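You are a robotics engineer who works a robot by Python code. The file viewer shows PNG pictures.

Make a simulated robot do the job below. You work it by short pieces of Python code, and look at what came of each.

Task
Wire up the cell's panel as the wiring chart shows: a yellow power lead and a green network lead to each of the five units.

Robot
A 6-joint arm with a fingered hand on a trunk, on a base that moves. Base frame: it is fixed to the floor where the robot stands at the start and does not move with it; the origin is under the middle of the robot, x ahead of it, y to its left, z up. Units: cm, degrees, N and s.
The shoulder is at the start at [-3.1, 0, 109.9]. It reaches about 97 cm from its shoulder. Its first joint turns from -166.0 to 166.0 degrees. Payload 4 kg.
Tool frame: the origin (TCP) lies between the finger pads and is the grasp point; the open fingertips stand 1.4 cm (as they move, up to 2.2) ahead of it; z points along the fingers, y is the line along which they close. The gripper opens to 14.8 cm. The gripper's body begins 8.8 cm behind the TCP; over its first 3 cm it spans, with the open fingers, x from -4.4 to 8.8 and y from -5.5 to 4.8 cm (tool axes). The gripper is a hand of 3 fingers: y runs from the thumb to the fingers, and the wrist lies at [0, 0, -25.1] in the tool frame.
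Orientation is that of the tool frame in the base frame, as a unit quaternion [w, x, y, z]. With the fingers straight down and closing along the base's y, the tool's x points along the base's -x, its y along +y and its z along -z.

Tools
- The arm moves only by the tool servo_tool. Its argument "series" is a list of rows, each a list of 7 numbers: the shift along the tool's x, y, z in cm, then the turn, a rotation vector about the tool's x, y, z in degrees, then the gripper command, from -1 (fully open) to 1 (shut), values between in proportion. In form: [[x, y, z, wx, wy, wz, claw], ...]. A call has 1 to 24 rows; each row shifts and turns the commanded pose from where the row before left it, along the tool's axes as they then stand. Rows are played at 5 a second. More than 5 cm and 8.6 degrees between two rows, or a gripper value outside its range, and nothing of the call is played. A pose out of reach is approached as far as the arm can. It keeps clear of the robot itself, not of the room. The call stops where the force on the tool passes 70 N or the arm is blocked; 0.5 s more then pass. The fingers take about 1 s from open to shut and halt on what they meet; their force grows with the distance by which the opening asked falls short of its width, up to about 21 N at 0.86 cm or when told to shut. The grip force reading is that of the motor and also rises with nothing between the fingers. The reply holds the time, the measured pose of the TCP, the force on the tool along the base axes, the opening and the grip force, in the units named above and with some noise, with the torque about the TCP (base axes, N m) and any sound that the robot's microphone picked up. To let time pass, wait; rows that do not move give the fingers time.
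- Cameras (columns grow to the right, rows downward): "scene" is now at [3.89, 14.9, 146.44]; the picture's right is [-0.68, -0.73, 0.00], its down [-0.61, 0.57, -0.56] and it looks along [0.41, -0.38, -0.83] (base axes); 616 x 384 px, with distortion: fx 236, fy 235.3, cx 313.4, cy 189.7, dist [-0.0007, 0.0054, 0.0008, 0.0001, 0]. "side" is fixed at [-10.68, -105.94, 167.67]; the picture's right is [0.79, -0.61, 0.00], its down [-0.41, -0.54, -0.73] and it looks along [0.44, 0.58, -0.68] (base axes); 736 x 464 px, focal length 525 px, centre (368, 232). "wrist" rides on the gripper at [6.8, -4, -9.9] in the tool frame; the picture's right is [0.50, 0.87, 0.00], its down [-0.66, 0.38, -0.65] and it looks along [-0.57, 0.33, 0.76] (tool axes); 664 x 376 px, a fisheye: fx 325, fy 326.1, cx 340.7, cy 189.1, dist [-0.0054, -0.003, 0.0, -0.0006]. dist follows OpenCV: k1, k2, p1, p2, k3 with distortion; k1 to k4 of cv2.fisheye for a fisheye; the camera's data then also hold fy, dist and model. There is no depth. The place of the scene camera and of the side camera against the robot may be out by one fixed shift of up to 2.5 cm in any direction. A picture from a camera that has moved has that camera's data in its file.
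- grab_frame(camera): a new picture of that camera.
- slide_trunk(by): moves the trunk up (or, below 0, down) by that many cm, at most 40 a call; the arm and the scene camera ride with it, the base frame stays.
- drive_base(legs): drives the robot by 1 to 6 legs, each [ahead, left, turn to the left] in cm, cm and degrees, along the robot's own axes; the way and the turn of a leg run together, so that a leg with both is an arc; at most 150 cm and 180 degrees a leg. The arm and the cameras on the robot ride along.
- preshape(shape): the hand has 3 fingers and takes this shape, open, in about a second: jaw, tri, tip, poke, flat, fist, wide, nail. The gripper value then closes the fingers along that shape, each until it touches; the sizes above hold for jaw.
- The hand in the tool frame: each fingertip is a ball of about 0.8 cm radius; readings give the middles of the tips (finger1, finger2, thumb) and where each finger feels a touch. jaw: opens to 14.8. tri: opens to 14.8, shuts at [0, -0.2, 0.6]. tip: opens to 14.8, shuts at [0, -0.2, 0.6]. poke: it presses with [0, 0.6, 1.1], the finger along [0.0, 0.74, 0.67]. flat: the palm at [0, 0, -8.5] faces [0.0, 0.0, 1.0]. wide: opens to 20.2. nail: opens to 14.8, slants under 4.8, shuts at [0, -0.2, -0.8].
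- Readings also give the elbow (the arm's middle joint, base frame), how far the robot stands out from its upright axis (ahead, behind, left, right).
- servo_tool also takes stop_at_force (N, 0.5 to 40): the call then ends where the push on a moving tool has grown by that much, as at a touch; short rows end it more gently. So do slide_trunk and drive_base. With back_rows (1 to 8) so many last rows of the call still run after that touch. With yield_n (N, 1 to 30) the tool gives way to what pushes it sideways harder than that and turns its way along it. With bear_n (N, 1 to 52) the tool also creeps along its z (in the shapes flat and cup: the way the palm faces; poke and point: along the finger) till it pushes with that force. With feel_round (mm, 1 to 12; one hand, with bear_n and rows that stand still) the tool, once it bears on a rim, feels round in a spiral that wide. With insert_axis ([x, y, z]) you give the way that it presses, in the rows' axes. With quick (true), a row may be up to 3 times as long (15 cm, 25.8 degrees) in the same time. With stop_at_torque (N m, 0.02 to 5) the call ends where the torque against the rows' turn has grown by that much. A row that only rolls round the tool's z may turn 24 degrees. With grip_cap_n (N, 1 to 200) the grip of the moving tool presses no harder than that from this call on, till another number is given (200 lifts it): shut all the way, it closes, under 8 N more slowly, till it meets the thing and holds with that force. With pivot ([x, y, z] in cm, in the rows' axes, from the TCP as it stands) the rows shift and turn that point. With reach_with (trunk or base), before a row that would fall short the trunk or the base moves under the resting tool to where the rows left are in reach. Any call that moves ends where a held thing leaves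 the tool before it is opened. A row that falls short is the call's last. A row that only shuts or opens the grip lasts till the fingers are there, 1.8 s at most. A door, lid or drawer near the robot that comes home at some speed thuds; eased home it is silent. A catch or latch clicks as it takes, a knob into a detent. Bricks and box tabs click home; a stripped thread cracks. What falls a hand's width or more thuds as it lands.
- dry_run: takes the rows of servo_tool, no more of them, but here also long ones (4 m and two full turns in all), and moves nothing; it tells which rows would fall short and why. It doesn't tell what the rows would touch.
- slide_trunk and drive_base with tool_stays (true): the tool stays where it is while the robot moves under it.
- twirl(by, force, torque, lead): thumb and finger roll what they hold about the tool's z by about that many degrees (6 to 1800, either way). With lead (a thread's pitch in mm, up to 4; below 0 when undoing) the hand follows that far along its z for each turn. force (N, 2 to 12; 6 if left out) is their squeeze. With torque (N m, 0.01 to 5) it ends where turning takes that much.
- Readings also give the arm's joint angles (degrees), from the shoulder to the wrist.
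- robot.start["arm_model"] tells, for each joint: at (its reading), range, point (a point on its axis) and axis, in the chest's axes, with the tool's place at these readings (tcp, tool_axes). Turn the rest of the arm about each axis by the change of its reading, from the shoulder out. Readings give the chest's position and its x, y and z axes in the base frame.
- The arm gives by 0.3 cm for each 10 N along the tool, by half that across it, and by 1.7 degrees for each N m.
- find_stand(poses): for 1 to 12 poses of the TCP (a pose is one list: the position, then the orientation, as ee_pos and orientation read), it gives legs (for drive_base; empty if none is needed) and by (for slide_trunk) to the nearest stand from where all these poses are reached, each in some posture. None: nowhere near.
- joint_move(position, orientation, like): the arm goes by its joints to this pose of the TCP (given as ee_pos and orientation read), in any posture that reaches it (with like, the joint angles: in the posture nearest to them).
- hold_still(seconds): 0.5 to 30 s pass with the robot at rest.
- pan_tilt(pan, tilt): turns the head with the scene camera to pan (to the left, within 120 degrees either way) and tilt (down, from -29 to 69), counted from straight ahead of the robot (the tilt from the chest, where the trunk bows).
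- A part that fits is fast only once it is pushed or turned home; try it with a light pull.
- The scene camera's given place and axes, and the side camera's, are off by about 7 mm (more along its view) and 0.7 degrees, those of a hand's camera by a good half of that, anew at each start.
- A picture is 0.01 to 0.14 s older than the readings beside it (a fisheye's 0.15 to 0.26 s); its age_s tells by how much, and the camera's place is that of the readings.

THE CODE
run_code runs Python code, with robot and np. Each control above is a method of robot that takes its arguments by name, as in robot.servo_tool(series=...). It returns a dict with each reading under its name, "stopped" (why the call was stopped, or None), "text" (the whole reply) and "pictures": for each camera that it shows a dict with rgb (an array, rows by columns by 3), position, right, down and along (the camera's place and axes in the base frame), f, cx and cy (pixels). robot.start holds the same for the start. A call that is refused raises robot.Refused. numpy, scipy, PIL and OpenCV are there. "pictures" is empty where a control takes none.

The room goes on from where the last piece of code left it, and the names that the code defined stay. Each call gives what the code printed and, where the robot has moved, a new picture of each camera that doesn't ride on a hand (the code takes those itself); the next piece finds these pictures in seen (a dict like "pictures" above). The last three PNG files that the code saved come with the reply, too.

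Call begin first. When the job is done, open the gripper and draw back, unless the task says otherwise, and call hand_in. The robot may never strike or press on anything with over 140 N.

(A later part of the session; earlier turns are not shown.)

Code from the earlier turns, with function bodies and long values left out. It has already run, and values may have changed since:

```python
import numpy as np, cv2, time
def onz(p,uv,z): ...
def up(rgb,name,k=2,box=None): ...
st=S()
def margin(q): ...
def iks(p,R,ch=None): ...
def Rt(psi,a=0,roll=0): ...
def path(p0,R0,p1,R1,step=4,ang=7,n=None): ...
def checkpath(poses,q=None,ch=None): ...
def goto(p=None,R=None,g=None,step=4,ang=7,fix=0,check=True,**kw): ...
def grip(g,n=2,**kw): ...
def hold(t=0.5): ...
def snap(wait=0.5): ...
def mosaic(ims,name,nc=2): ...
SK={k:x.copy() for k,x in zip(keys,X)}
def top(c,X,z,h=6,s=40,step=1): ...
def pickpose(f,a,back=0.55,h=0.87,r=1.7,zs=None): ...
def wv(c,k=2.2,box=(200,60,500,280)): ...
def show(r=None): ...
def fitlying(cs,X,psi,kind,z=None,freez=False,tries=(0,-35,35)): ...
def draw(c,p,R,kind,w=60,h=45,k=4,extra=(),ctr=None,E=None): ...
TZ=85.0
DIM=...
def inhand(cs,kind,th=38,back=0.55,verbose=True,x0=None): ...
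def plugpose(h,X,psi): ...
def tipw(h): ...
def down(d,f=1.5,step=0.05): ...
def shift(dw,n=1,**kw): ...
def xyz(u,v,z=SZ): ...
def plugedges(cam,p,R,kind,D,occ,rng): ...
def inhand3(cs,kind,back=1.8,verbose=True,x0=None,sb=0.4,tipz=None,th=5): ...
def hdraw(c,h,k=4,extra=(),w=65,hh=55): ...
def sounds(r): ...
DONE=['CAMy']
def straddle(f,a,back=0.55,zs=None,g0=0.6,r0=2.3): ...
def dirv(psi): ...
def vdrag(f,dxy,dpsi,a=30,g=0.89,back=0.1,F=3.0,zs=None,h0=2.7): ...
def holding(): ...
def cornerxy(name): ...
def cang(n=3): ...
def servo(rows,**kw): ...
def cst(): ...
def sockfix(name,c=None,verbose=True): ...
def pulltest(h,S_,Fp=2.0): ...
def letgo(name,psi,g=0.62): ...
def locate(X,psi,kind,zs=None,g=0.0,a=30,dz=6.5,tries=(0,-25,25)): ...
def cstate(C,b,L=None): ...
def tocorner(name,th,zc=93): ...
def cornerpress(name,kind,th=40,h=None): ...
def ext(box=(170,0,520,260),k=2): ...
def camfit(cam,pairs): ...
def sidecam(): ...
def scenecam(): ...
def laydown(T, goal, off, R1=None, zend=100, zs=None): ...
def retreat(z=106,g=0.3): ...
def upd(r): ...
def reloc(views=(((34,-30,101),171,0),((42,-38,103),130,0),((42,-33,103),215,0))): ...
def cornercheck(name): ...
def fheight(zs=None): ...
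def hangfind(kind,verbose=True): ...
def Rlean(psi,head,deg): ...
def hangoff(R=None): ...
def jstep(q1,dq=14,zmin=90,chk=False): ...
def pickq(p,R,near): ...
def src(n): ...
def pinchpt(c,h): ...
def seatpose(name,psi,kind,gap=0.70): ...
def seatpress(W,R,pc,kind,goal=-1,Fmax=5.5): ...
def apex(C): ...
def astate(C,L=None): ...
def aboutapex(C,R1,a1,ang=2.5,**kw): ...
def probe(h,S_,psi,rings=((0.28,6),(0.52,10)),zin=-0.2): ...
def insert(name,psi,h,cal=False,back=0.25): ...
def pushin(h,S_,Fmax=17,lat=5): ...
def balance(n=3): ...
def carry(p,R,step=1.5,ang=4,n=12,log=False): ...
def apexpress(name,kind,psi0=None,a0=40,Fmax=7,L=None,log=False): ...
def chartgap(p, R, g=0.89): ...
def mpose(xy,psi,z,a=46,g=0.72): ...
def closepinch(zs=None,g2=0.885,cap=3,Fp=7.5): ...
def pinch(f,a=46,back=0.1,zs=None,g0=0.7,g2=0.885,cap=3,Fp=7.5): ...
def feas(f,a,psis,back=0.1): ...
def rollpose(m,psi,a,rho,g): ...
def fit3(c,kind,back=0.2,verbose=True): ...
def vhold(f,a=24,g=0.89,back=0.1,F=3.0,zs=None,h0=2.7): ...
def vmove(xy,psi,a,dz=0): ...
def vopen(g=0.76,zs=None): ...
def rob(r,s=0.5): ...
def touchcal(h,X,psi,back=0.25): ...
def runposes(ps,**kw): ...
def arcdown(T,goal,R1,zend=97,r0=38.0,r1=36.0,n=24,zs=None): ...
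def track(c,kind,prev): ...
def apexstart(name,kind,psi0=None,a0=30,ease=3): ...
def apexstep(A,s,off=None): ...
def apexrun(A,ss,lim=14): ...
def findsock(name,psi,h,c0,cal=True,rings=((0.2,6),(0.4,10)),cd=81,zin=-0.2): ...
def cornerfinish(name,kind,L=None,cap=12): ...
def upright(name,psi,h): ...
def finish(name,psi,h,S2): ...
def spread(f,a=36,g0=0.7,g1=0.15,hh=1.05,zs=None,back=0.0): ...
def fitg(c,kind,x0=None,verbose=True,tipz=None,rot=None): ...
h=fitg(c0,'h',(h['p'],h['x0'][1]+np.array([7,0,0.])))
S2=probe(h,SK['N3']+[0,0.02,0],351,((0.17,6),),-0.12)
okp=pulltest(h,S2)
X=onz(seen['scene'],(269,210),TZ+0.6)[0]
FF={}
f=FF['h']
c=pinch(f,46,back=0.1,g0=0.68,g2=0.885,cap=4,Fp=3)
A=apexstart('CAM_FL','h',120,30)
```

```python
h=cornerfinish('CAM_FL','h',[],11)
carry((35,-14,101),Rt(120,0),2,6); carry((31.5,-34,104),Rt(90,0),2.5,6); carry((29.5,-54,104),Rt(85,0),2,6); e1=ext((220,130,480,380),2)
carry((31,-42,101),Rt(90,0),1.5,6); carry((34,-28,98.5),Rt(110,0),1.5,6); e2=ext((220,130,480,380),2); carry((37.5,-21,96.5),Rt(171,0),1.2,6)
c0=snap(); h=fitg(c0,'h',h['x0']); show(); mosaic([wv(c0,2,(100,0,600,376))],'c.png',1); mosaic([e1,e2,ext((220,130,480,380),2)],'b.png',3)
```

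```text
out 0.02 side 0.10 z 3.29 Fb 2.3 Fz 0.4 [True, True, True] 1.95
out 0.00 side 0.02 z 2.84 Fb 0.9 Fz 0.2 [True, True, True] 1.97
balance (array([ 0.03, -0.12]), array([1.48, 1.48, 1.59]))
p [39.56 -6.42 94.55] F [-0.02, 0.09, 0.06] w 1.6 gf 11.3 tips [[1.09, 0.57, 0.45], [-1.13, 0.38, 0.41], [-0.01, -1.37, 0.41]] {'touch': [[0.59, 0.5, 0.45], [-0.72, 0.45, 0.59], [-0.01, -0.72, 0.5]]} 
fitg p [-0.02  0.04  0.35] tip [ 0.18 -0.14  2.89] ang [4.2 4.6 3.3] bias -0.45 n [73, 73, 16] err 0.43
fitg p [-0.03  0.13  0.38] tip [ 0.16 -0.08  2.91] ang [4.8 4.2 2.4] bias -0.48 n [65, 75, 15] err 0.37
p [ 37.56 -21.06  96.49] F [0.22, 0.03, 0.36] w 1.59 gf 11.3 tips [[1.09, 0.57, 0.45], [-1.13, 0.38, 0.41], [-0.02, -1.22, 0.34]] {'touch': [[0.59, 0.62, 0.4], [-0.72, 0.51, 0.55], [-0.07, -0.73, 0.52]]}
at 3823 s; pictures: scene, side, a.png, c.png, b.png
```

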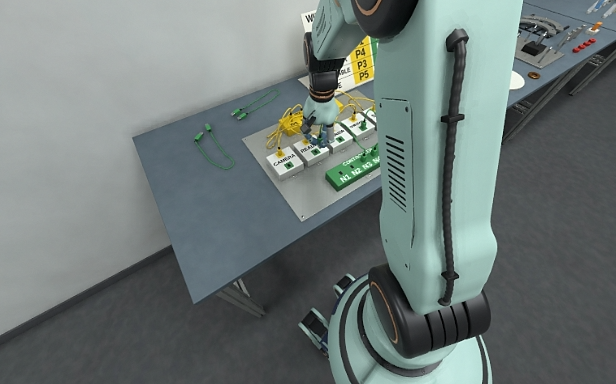

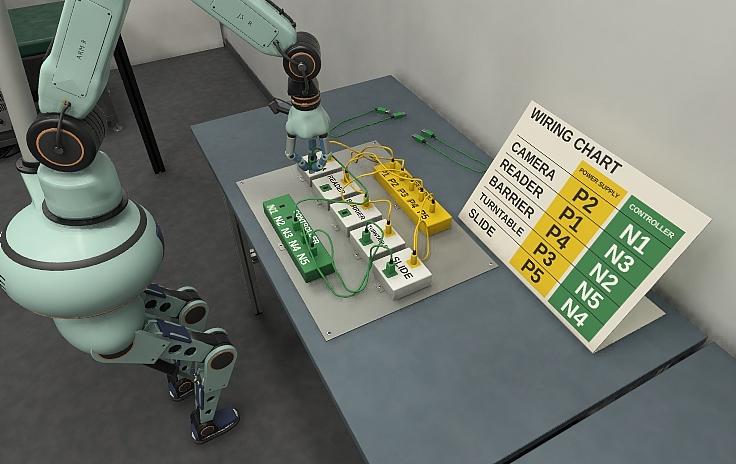

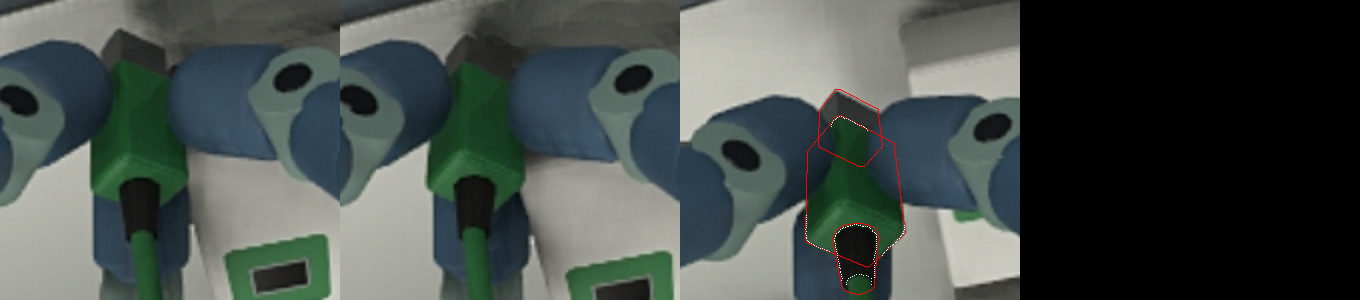

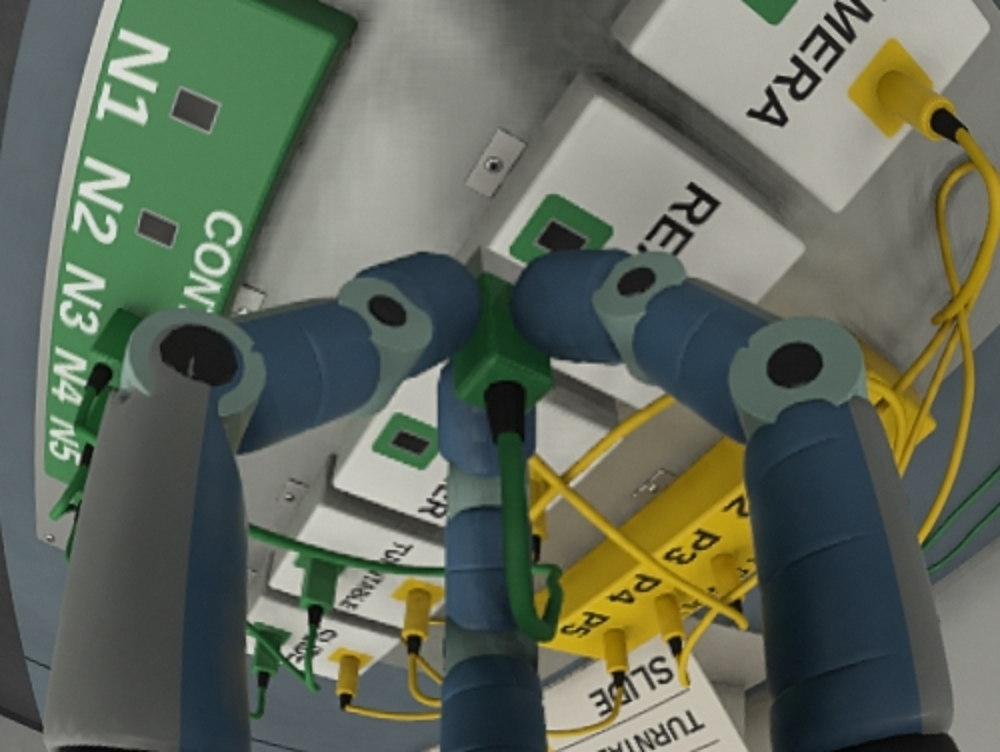

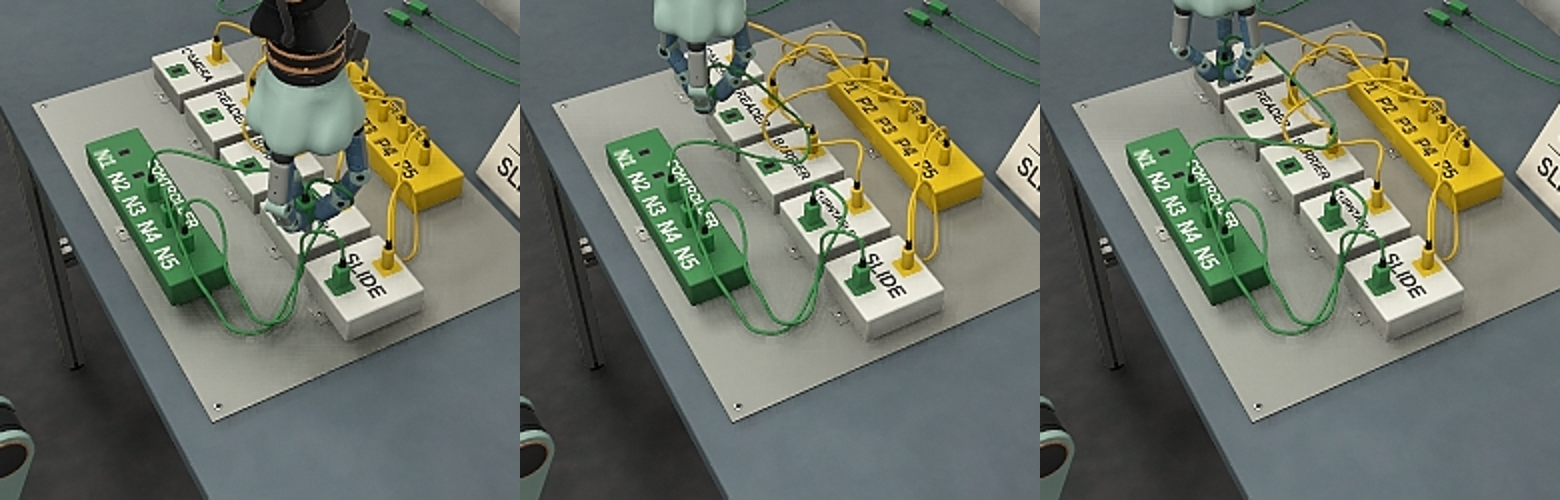

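```python
h,S2=findsock('REAg',171,h,c0,zin=-0.13,rings=((0.18,6),)); print(S2); show()
```

```text
socket seen off by [ 0.02 -0.04  0.  ]
touch dz -0.08 F 0.7
fitg p [0.   0.1  0.32] tip [ 0.16 -0.1   2.86] ang [4.7 3.5 3.6] bias -0.55 n [64, 75, 16] err 0.36
probe [0. 0.] z -0.32 [-0.21, 0.07, 0.42]
[ 40.26 -22.04  88.82]
p [ 40.09 -22.01  91.36] F [-0.45, 0.5, 0.22] w 1.49 gf 11.7 tips [[1.07, 0.41, 0.34], [-1.04, 0.29, 0.36], [-0.01, -0.78, 0.18]] {'touch': [[0.57, 0.41, 0.62], [-0.63, 0.37, 0.59], [-0.06, -0.26, 0.32]]}
at 3837 s; pictures: scene, side, a.png
```

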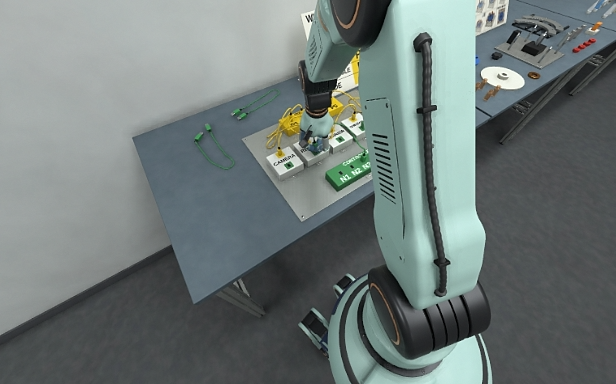

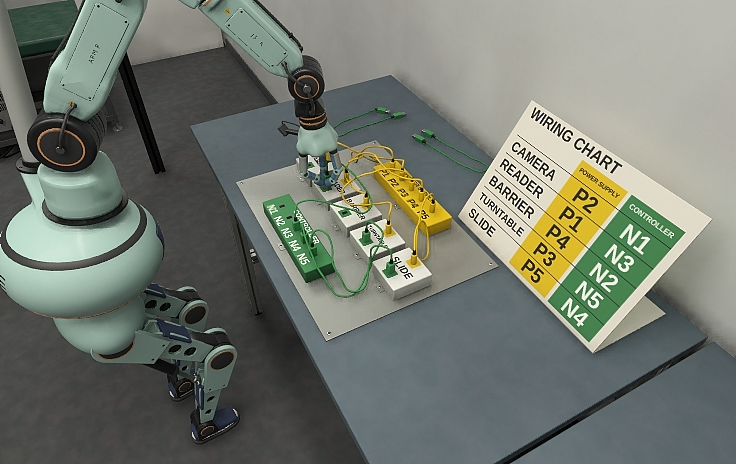

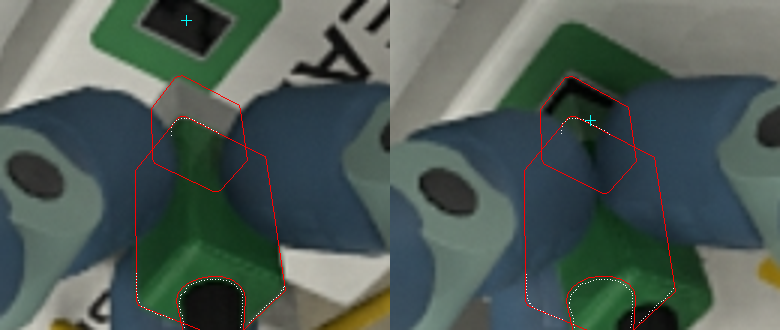

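```python
c=snap(); h2=fitg(c,'h',(h['p']+[0,0.4,0],np.array([13,0,2.]))); print(tipw(h2)-SK['REAg'],np.degrees((st.R@h2['R'])[:2,2])); show(); mosaic([hdraw(c,h2,6,[SK['REAg']]),up(c['rgb'],None,6,(295,105,425,215))],'a.png',2); mosaic([wv(c,2,(100,0,600,376))],'c.png',1)
```

```text
fitg p [-0.01  0.56  0.16] tip [-0.01  0.08  2.66] ang [10.8  0.1  0.7] bias -0.60 n [34, 83, 15] err 0.32
[ 0.1  -0.21 -0.11] [-6.96 -2.83]
p [ 40.09 -22.01  91.36] F [-0.15, 0.71, 0.71] w 1.49 gf 11.1 tips [[1.07, 0.41, 0.34], [-1.04, 0.29, 0.36], [-0.01, -0.78, 0.18]] {'touch': [[0.58, 0.44, 0.62], [-0.72, 0.34, 0.6], [0.06, -0.36, 0.29]]}
at 3837 s; pictures: scene, side, a.png, c.png
```

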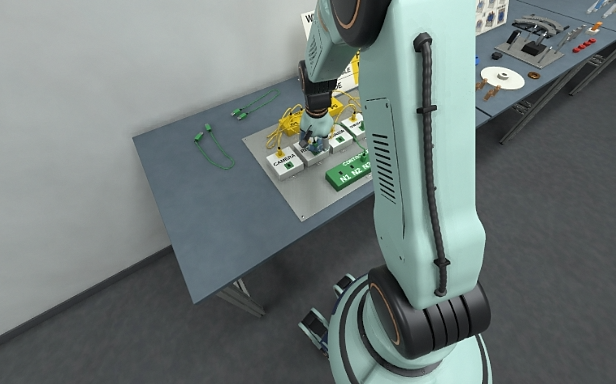

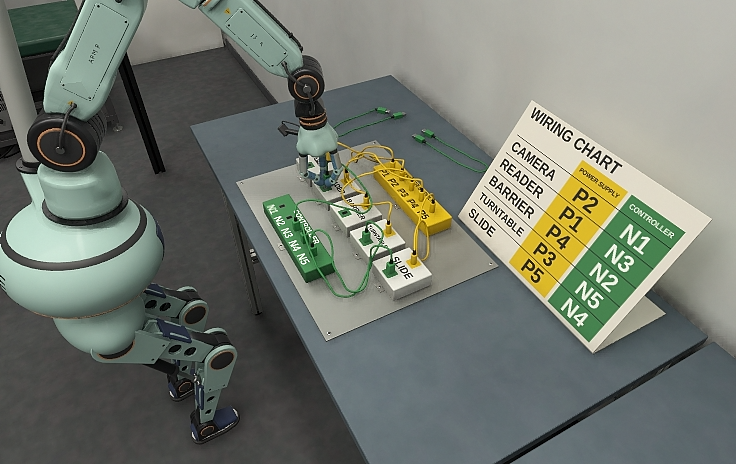

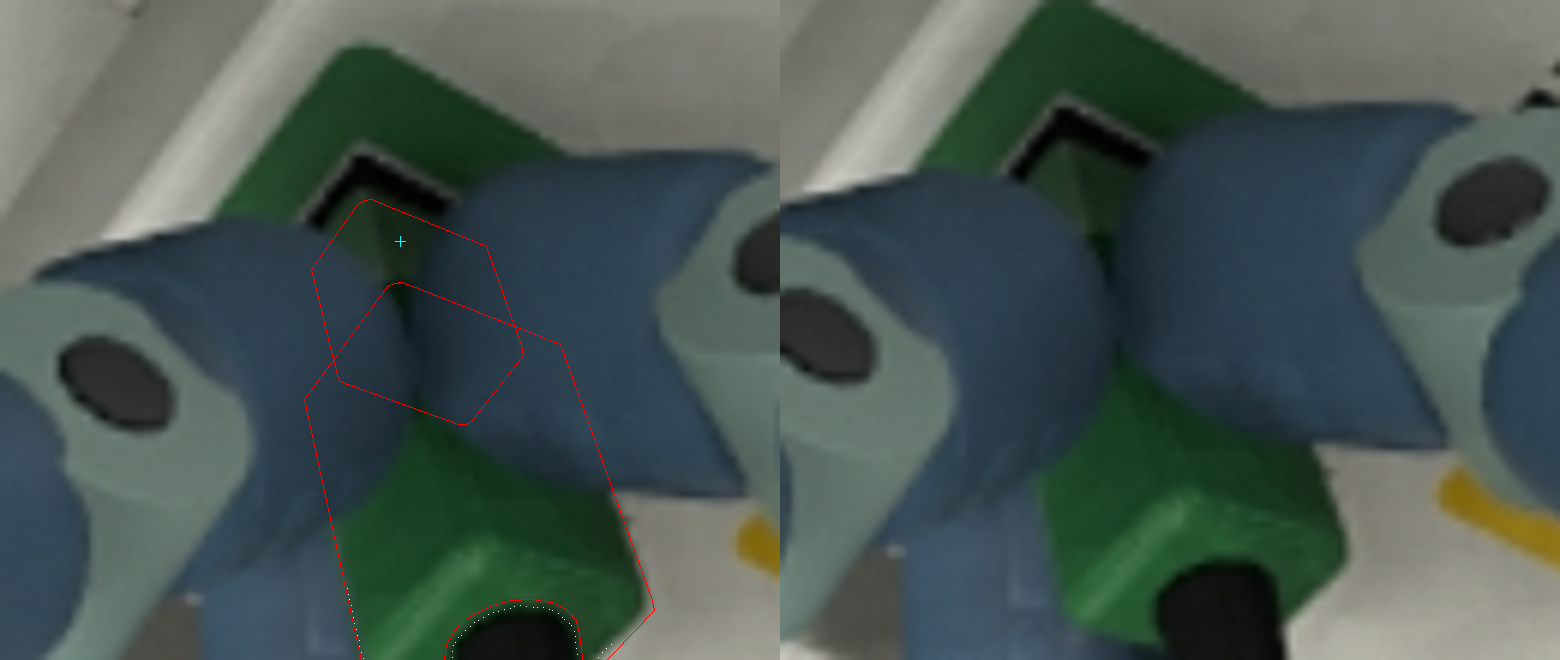

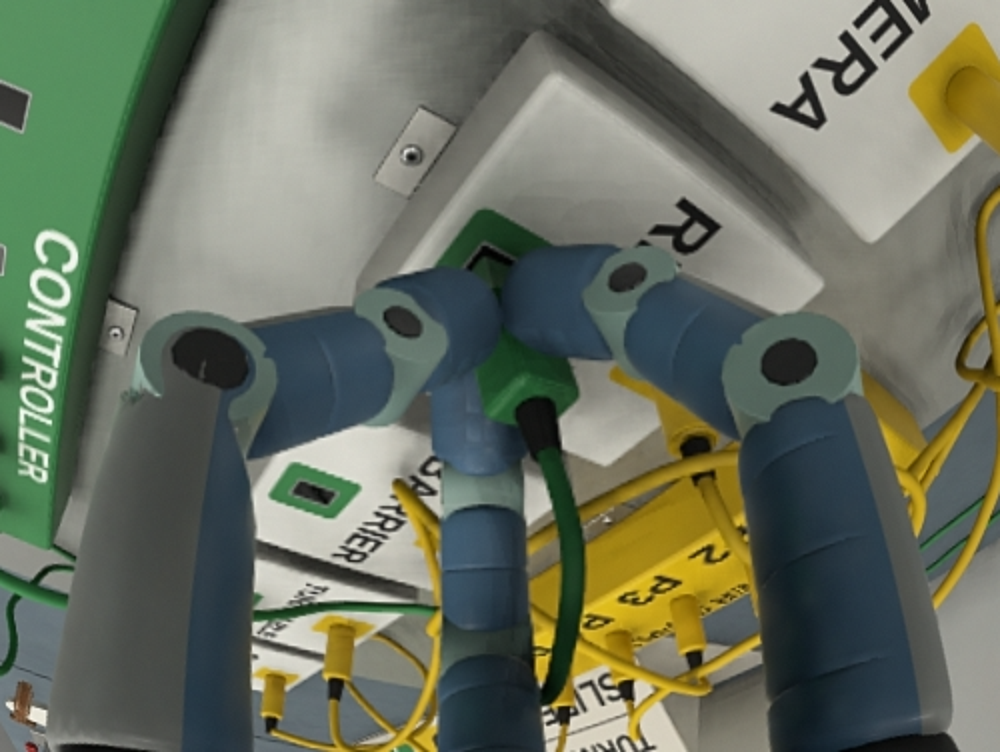

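```python
shift([0,0,0.7],3); c0=snap(); h=fitg(c0,'h',h2['x0'])
S2=probe(h,SK['REAg'].copy(),171,((0.18,6),),-0.15); c=snap(); h2=fitg(c,'h',h['x0']); print(tipw(h2)-SK['REAg'],np.degrees((st.R@h2['R'])[:2,2])); show(); mosaic([hdraw(c0,h,5,[SK['REAg']]),hdraw(c,h2,5,[SK['REAg']])],'a.png',2)
```

```text
fitg p [-0.02  0.55  0.16] tip [-0.02  0.08  2.66] ang [10.6 -0.2  1. ] bias -0.62 n [35, 82, 15] err 0.32
probe [0. 0.] z -0.00 [0.73, 0.24, 0.05]
probe [0.18 0.  ] z 0.00 [-0.49, -0.06, 0.31]
probe [0.09 0.16] z -0.07 [-0.03, -0.52, 0.68]
probe [-0.09  0.16] z 0.03 [-0.32, -0.11, 0.53]
probe [-0.18  0.  ] z 0.04 [0.1, 0.06, -0.26]
probe [-0.09 -0.16] z -0.10 [0.41, 1.05, 0.56]
probe [ 0.09 -0.16] z -0.06 [0.12, 0.23, 0.11]
fitg p [-0.01  0.57  0.17] tip [-0.01  0.15  2.68] ang [ 9.6 -0.1  1.3] bias -0.63 n [37, 82, 15] err 0.28
[ 0.13 -0.2   0.29] [ 1.08 -0.05]
p [ 39.74 -22.11  91.72] F [-0.19, 0.11, -0.03] w 1.38 gf 11.4 tips [[1.07, 0.32, 0.41], [-1.04, 0.29, 0.36], [-0.04, -0.8, 0.25]] {'touch': [[0.55, 0.35, 0.61], [-0.66, 0.23, 0.66], [-0.02, -0.22, 0.35]]}
at 3873 s; pictures: scene, side, a.png
```

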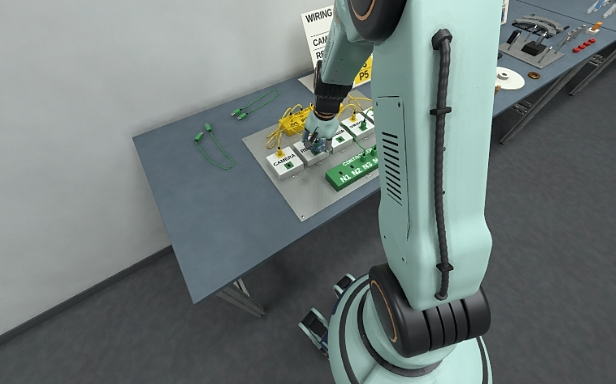

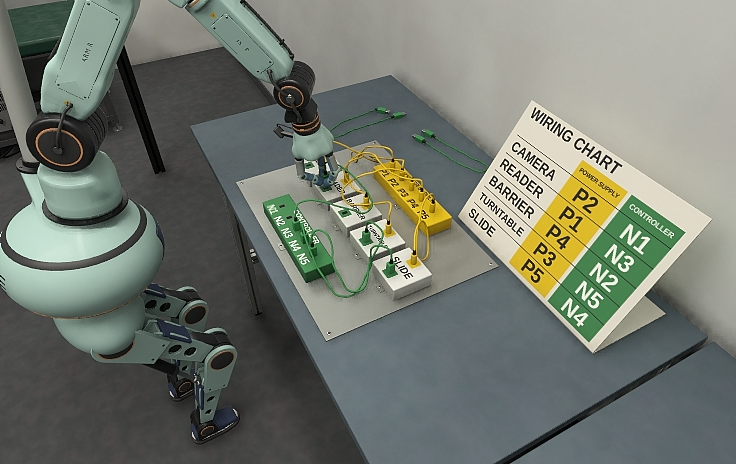

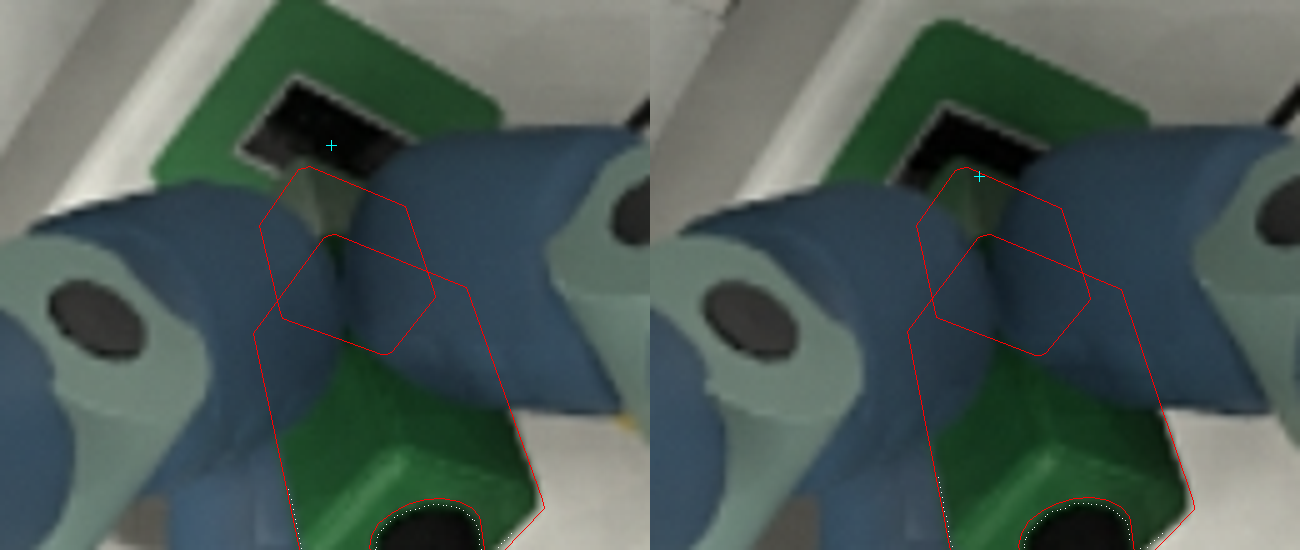

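```python
h=h2; c0=c
X=SK['REAg']+dirv(81)*1.35; shift([0,0,0.4],2); p,R=plugpose(h,X+[0,0,0.8],171); goto(p,R,step=1,ang=3); hold()
down(1.4,1.5,0.06); hold(); F=st.r['mean force'][2]; print('touch dz %.2f F %.1f'%(tipw(h)[2]-X[2],F)); n=st.R.T@np.array([0,0,-1.]); dd=st.p[2]-X[2]+0.025*max(F,0); shift([0,0,0.6],2)
c0=snap(); h=fitg(c0,'h',h['x0'],tipz=(n,dd))
S2=probe(h,SK['REAg'].copy(),171,(),0.5); down(0.5,3.0,0.06); hold(); print(tipw(h)-S2,st.r['mean force']); c=snap(); mosaic([hdraw(c0,h,5,[SK['REAg']]),hdraw(c,h,5,[SK['REAg']])],'a.png',2)
```

```text
touch dz 0.15 F 0.1
fitg p [-0.06  0.61  0.33] tip [0.02 0.12 2.82] ang [11.   1.9 -0.8] bias -0.41 n [37, 82, 15] err 0.29
probe [0. 0.] z -0.29 [0.11, -0.41, -0.22]
[ 0.04  0.01 -0.36] [0.36, -0.31, 0.27]
at 3889 s; pictures: scene, side, a.png
```

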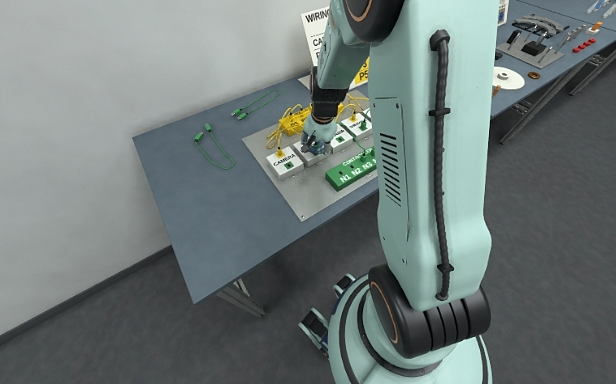

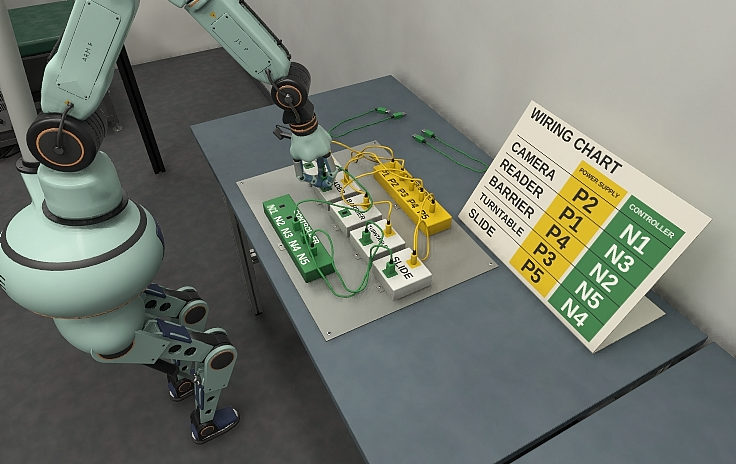

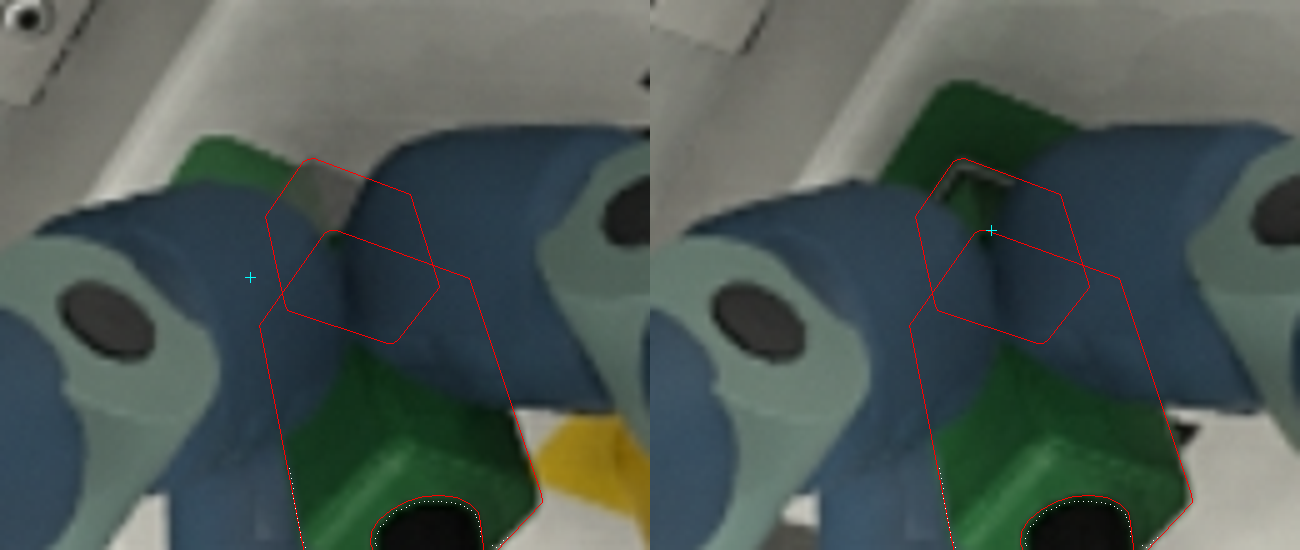

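```python
code='''
def finish(name,h,S2,g=0.65):
    grip(1.0,2,grip_cap_n=14); ok,z=pushin(h,S2,Fmax=6.0)
    if z<-0.55:
        grip(1.0,2,grip_cap_n=21); ok,z=pushin(h,S2)
    c=snap(); L=[hdraw(c,h,4,[SK[name]])]; show()
    if ok:
        okp=pulltest(h,S2); print(okp)
        if okp:
            L=letgo(name,81,g); DONE.append(name); st.rot=0; retreat(); L.append(draw(snap(),SK[name]+[0,0,1.26],Rt(81),'g',65,55,4)); mosaic([ext((220,130,480,340),3)],'b.png',1)
    mosaic(L,'a.png',len(L))
'''
open('lib62.py','w').write(code); exec(code)
finish('REAg',h,S2); print(DONE)
```

```text
first contact [ 0.04  0.01 -0.36] [0.31, 0.33, 0.15]
[(-0.36, 2.6), (-0.48, 3.9), (-0.48, 4.2), (-0.63, 4.1), (-0.71, 5.0), (-0.82, 6.0), (-0.81, 7.0)] F [-0.55, 0.38, 7.0] []
first contact [ 0.05 -0.01 -0.81] [-0.42, 0.2, 6.28]
heard snap
[(-0.88, 8.6), (-0.96, 10.9), (-0.96, 10.7), (-0.99, 12.9), (-1.07, 14.1), (-1.28, 12.0), (-1.42, 10.3), (-1.42, 11.7), (-1.54, 11.7), (-1.57, 14.6)] F [-2.56, 1.92, 14.61] ['snap']
p [ 39.65 -21.85  90.04] F [-1.44, 0.76, 14.27] w 1.11 gf 20.9 tips [[1.04, 0.41, 0.43], [-1.1, 0.17, 0.43], [-0.01, -0.55, 0.19]] {'touch': [[0.71, 0.41, 1.02], [-0.7, 0.42, 0.73], [-0.03, 0.04, 0.33]]} 
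pull [-1.95, 1.19, -2.47] rise 0.08
True
retreat [ 39.53 -21.89 106.12] [-0.27, 0.81, -0.07]
['CAMy', 'P2', 'REAy', 'P1', 'P4', 'BARy', 'P3', 'TURy', 'P5', 'SLIy', 'N4', 'SLIg', 'N5', 'TURg', 'N3', 'REAg']
at 3924 s; pictures: scene, side, b.png, a.png
```

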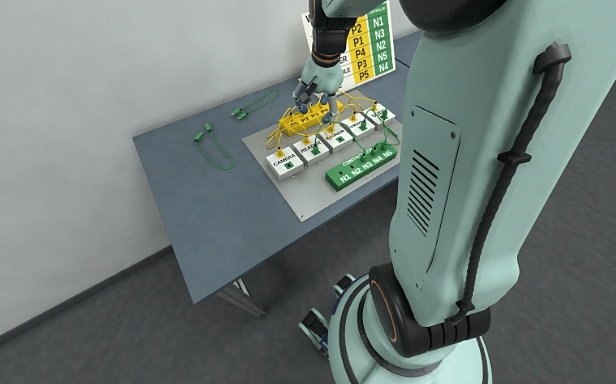

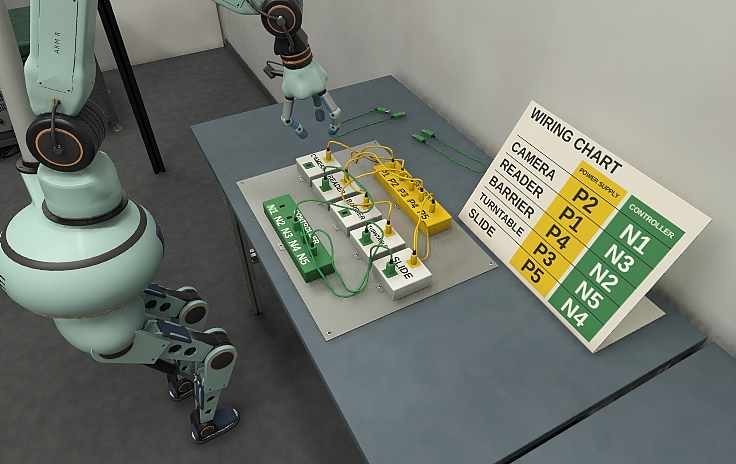

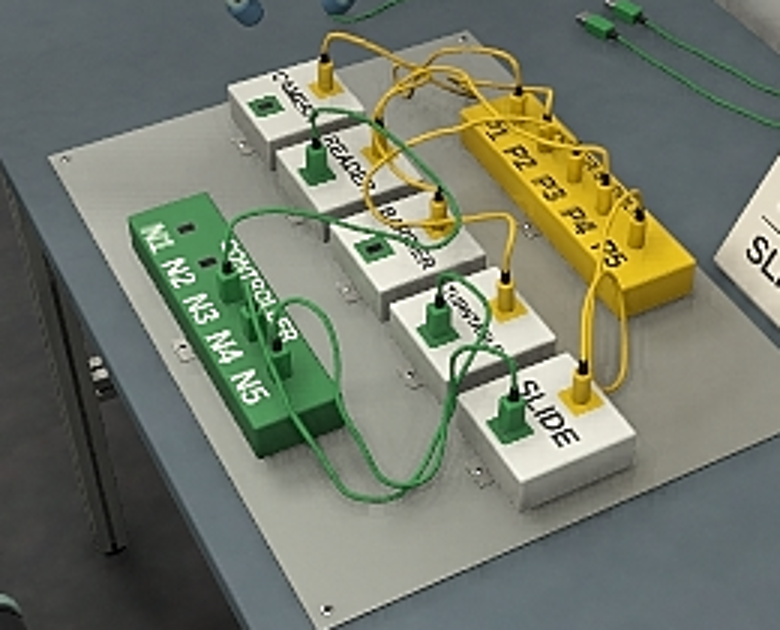

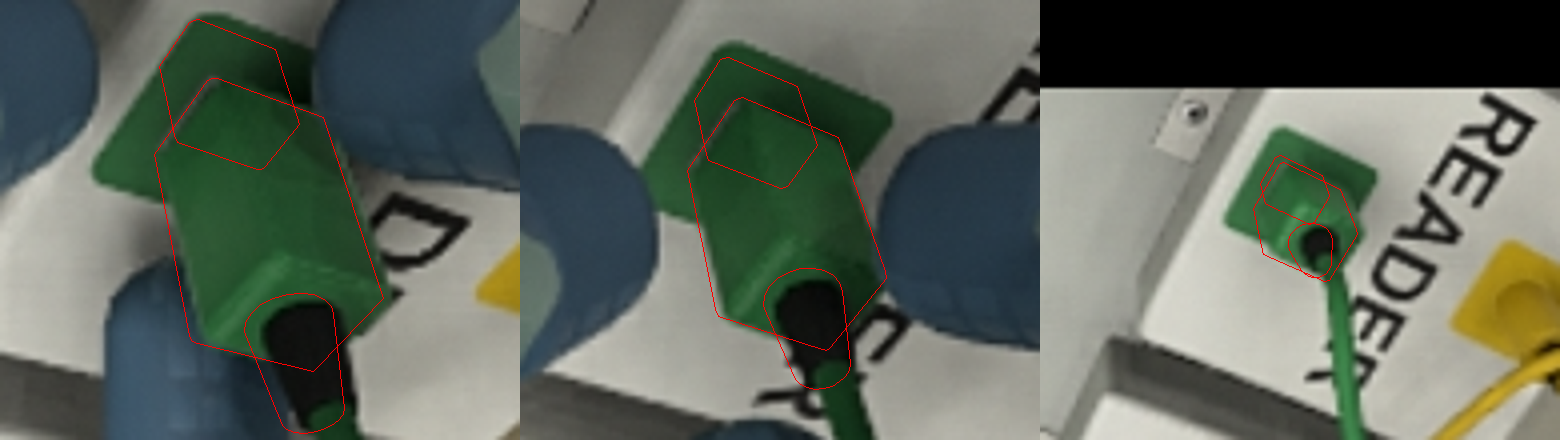

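```python
goto((50,-8,110),Rt(100,15),g=0.0); goto((68,2,106),Rt(50,30),g=0.0); goto((73,-2,102),Rt(45,32),g=-0.6); c=snap()
mosaic([top(c,(70,-3),TZ+0.5,16,28,2)],'a.png',1); print(st.q); mosaic([c['rgb']],'b.png',1); mosaic([ext((310,80,510,200),5)],'c.png',1)
```

```text
[  9.9  49.7   0.   42.7  31.   62.5 114.7]
at 3931 s; pictures: scene, side, a.png, b.png, c.png
```

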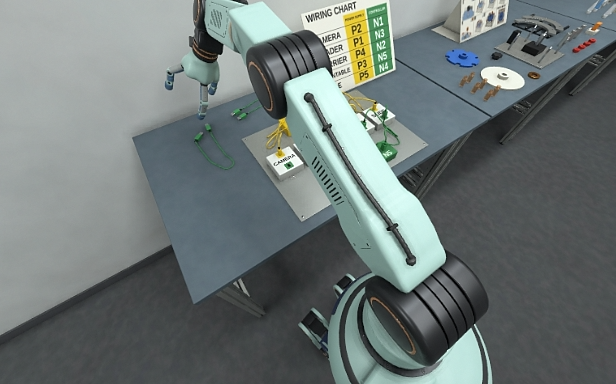

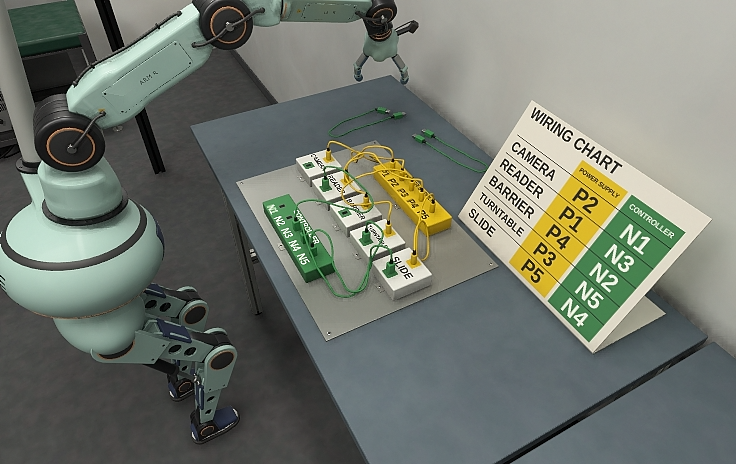

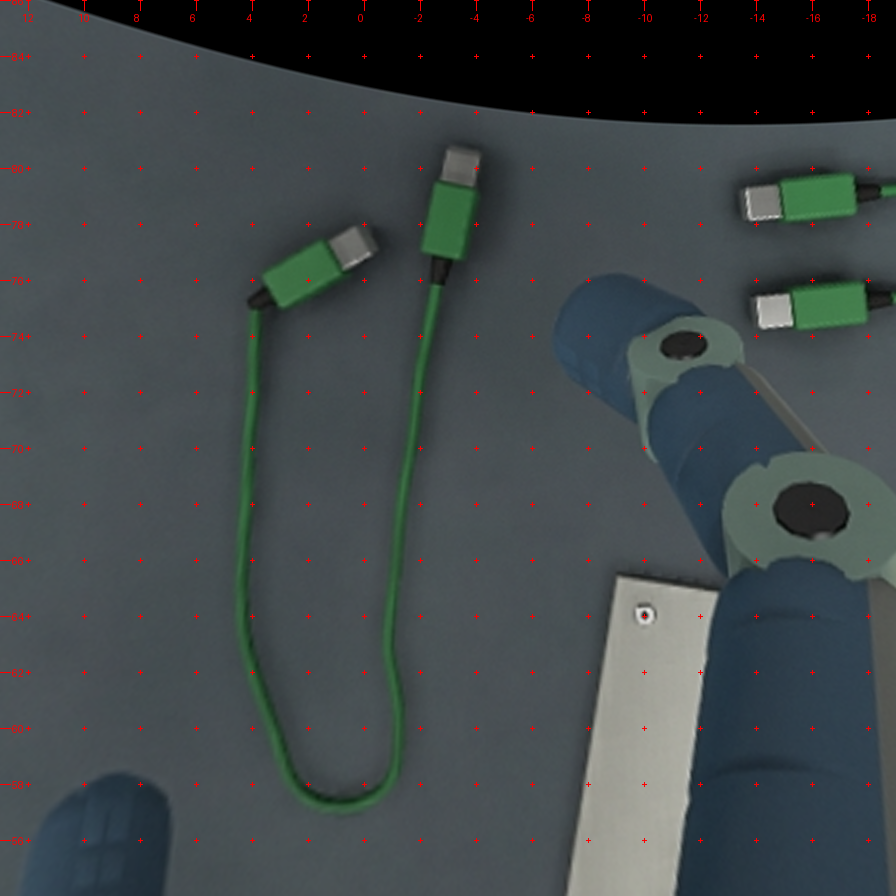

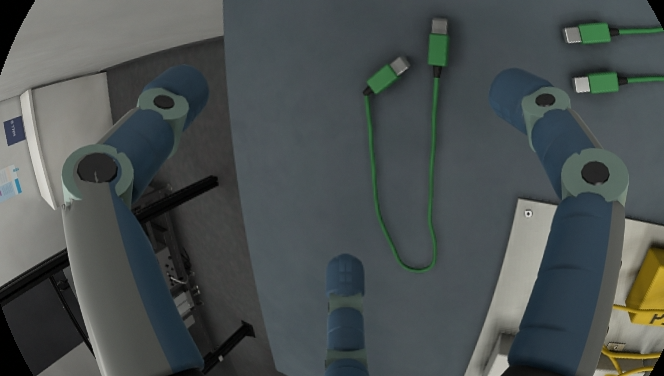

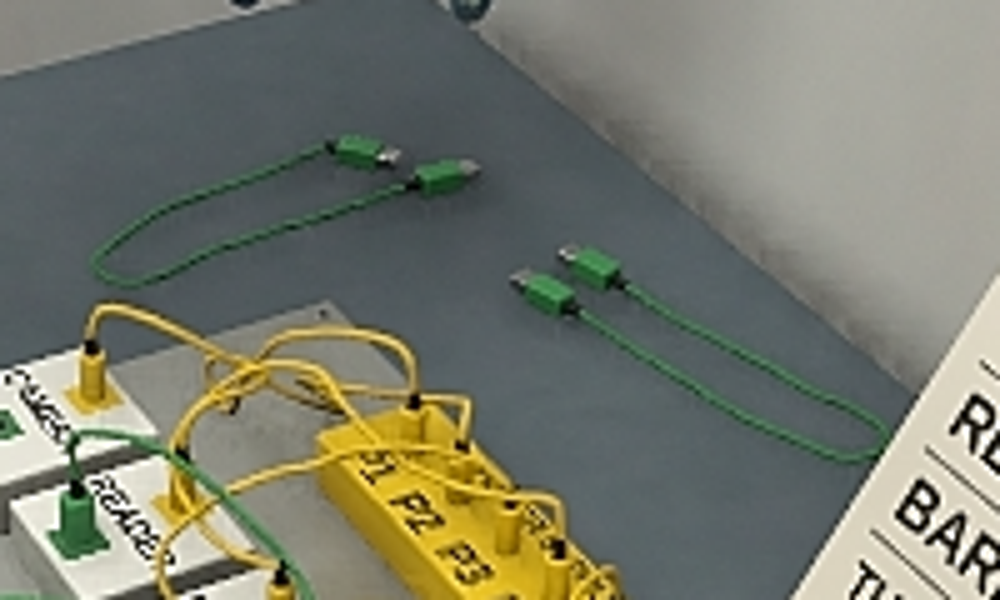

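```python
code='''
def sweep(pts,psi,a,zs=None,g=0.97,lift=0.07):
    zs=zs or TZ; R=Rt(psi,a); grip(g,3,grip_cap_n=3); hold(); mt=(np.array(st.r['fingertips'][0])+st.r['fingertips'][1])/2
    P=[np.r_[x,y,zs+0.8]-R@mt for x,y in pts]
    q=checkpath(path(st.p,st.R,P[0]+[0,0,3],R,1,2)); q2=checkpath([(p,R) for p in P],q[2]); print(np.round(q[:2]),np.round(q2[0]),np.round(q2[2]))
    if min(q[0],q2[0])<1: raise Exception('sweep infeasible')
    goto(P[0]+[0,0,3],R); goto(P[0]+[0,0,0.6],R,step=1); hold(); down(1.1,1.8,0.06); hold(); dz=st.p[2]-P[0][2]; print('touch dz %.2f'%dz,st.r['mean force'],st.r.get('touch'))
    if abs(dz)>0.33: shift([0,0,3],3); raise Exception('odd touch height')
    for p in P[1:]:
        r=goto(p+[0,0,dz+lift],R,step=0.5,stop_at_force=7)
        if r['stopped']: print(r['stopped']); break
    show(); shift([0,0,4],4)
'''
open('lib63.py','w').write(code); exec(code)
goto((72,0,95),Rt(45,35),g=0.5)
sweep([(72.3,0.8),(71.5,-3),(69.5,-8.0)],45,35)
goto((73,-5,97),Rt(45,33),g=-0.5); c=snap(); mosaic([top(c,(73,-3),TZ+0.5,10,40,2)],'a.png',1)
```

```text
[55.  1.] 55.0 [16. 55.  0. 61. 47. 47. 89.]
touch dz -0.03 [0.06, 0.41, 0.52] None
p [69.33 -8.02 86.6 ] F [-0.6, 0.4, 0.0] w 0.0 gf 2.7 tips [[0.59, 0.35, 0.67], [-0.57, 0.34, 0.7], [0.05, -0.82, 0.64]] {}
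at 3948 s; pictures: scene, side, a.png
```

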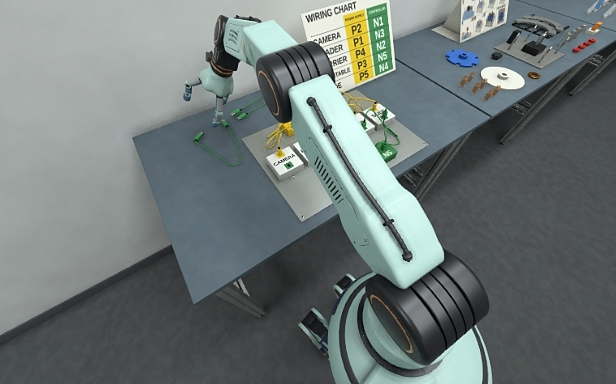

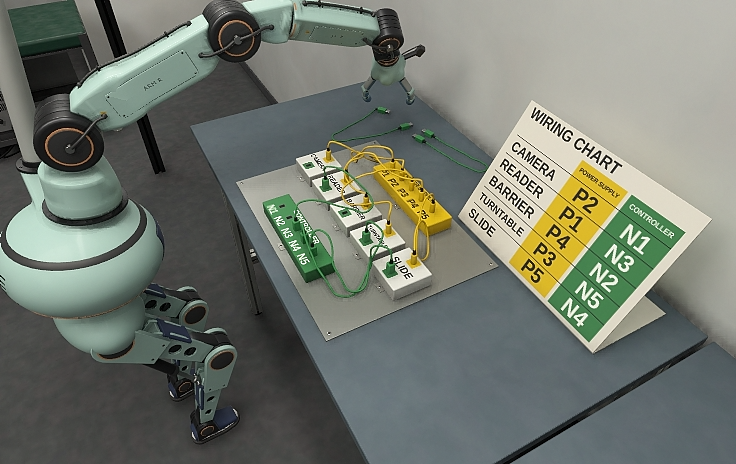

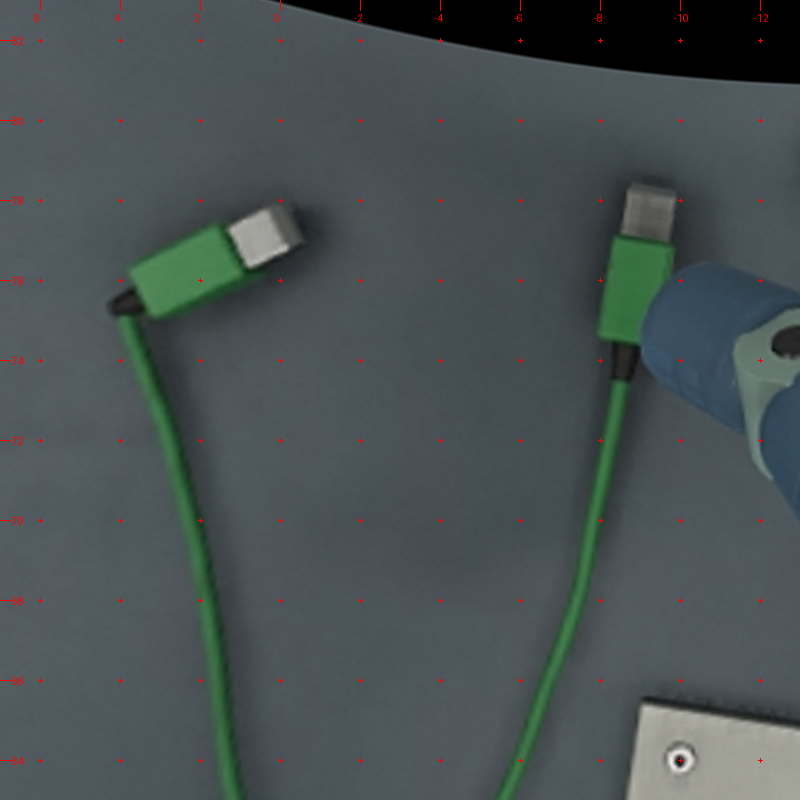

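```python
fr=fitlying(c,(75.8,-9),-8,'g'); fl=fitlying(c,(76.2,2.2),-62,'g'); print(fr['x'],fr['err'],fl['x'],fl['err'])
for f,dps in ((fr,(-15,-10,-5,0,5,10,15)),(fl,(0,5,10,15))):
  for a in (46,52):
    for dp in dps:
        f2=dict(f); f2['psi']=f['psi']+dp; p,R=pickpose(f2,a,0.1,r=1.9); Q=iks(p,R); print(a,'%.0f'%f2['psi'],[(np.round(q),round(margin(q))) for q in Q[:1]])
```

```text
[ 75.79  -8.89 -10.43  85.61   0.     0.  ] 0.33826138280023677 [ 76.2    2.12 -64.99  85.61  -0.     0.  ] 0.27586245158025235
46 -25 [(array([  1.,  54.,   0.,  68., -70.,  18., -93.]), 64)]
46 -20 [(array([  2.,  53.,   0.,  70., -72.,  13., -95.]), 65)]
46 -15 [(array([   4.,   52.,    0.,   71.,  -72.,    8., -100.]), 66)]
46 -10 [(array([   5.,   52.,    0.,   72.,  -62.,    4., -113.]), 59)]
46 -5 [(array([  6.,  52.,   0.,  72.,  48.,   2., 132.]), 40)]
46 -0 [(array([  8.,  52.,   0.,  72.,  74.,   7., 102.]), 66)]
46 5 [(array([ 9., 52.,  0., 71., 76., 11., 96.]), 66)]
52 -25 [(array([   0.,   53.,    0.,   73., -101.,   20.,  -62.]), 63)]
52 -20 [(array([   2.,   52.,    0.,   75., -113.,   16.,  -54.]), 51)]
52 -15 [(array([   3.,   52.,    0.,   76., -131.,   12.,  -41.]), 33)]
52 -10 [(array([  5.,  51.,   0.,  77.,  23., -10., 161.]), 11)]
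52 -5 [(array([   6.,   51.,    0.,   77.,  -10.,   -9., -170.]), 2)]
52 -0 [(array([   8.,   52.,    0.,   77.,  -39.,  -11., -146.]), 26)]
52 5 [(array([ 10.,  52.,   0.,  76., 122.,  14.,  50.]), 42)]
46 -65 []
46 -60 []
46 -55 [(array([-14.,  76.,   0.,  21., -50.,  64., -94.]), 19)]
46 -50 [(array([-13.,  68.,   0.,  36., -54.,  55., -90.]), 34)]
52 -65 []
52 -60 []
52 -55 [(array([-15.,  74.,   0.,  28., -59.,  62., -85.]), 26)]
52 -50 [(array([-14.,  68.,   0.,  41., -63.,  55., -81.]), 39)]
at 3948 s; pictures: none, as the robot has not moved
```

```python
goto((75.8,-8.9,TZ+7),Rt(15,36),g=0.1); c=snap(); f=fitlying(c,(75.8,-8.9),-10,'g'); print(f['x'],f['err']); print(st.q)
mosaic([top(c,(76,-9),TZ+0.7,6,50)],'a.png',1)
for a in (42,44):
    for ps_ in (-7,-5,-3):
        try: feas(f,a,[ps_])
        except Exception as e: print(e)
```

```text
[75.77 -8.98 -9.65 85.61 -0.    0.  ] 0.19003003297705512
[ 11.   51.8   0.   57.2  31.4  32.8 132.4]
-7 [-8.  8.] [-8.  0.] [  6.  52.   0.  68.   2.   9. 180.]
no feasible heading
-5 [3. 7.] [3. 0.] [  7.  52.   0.  68.  13.   9. 167.]
no feasible heading
-3 [13.  5.] [13.  1.] [  7.  53.   0.  68.  23.  10. 155.]
-7 [-7. 11.] [-7.  1.] [  6.  52.   0.  70.   2.   5. 179.]
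no feasible heading
-5 [8. 8.] [9. 2.] [  7.  52.   0.  70.  22.   5. 158.]
-3 [21.  4.] [22.  2.] [  7.  52.   0.  70.  37.   6. 141.]
at 3950 s; pictures: scene, side, a.png
```

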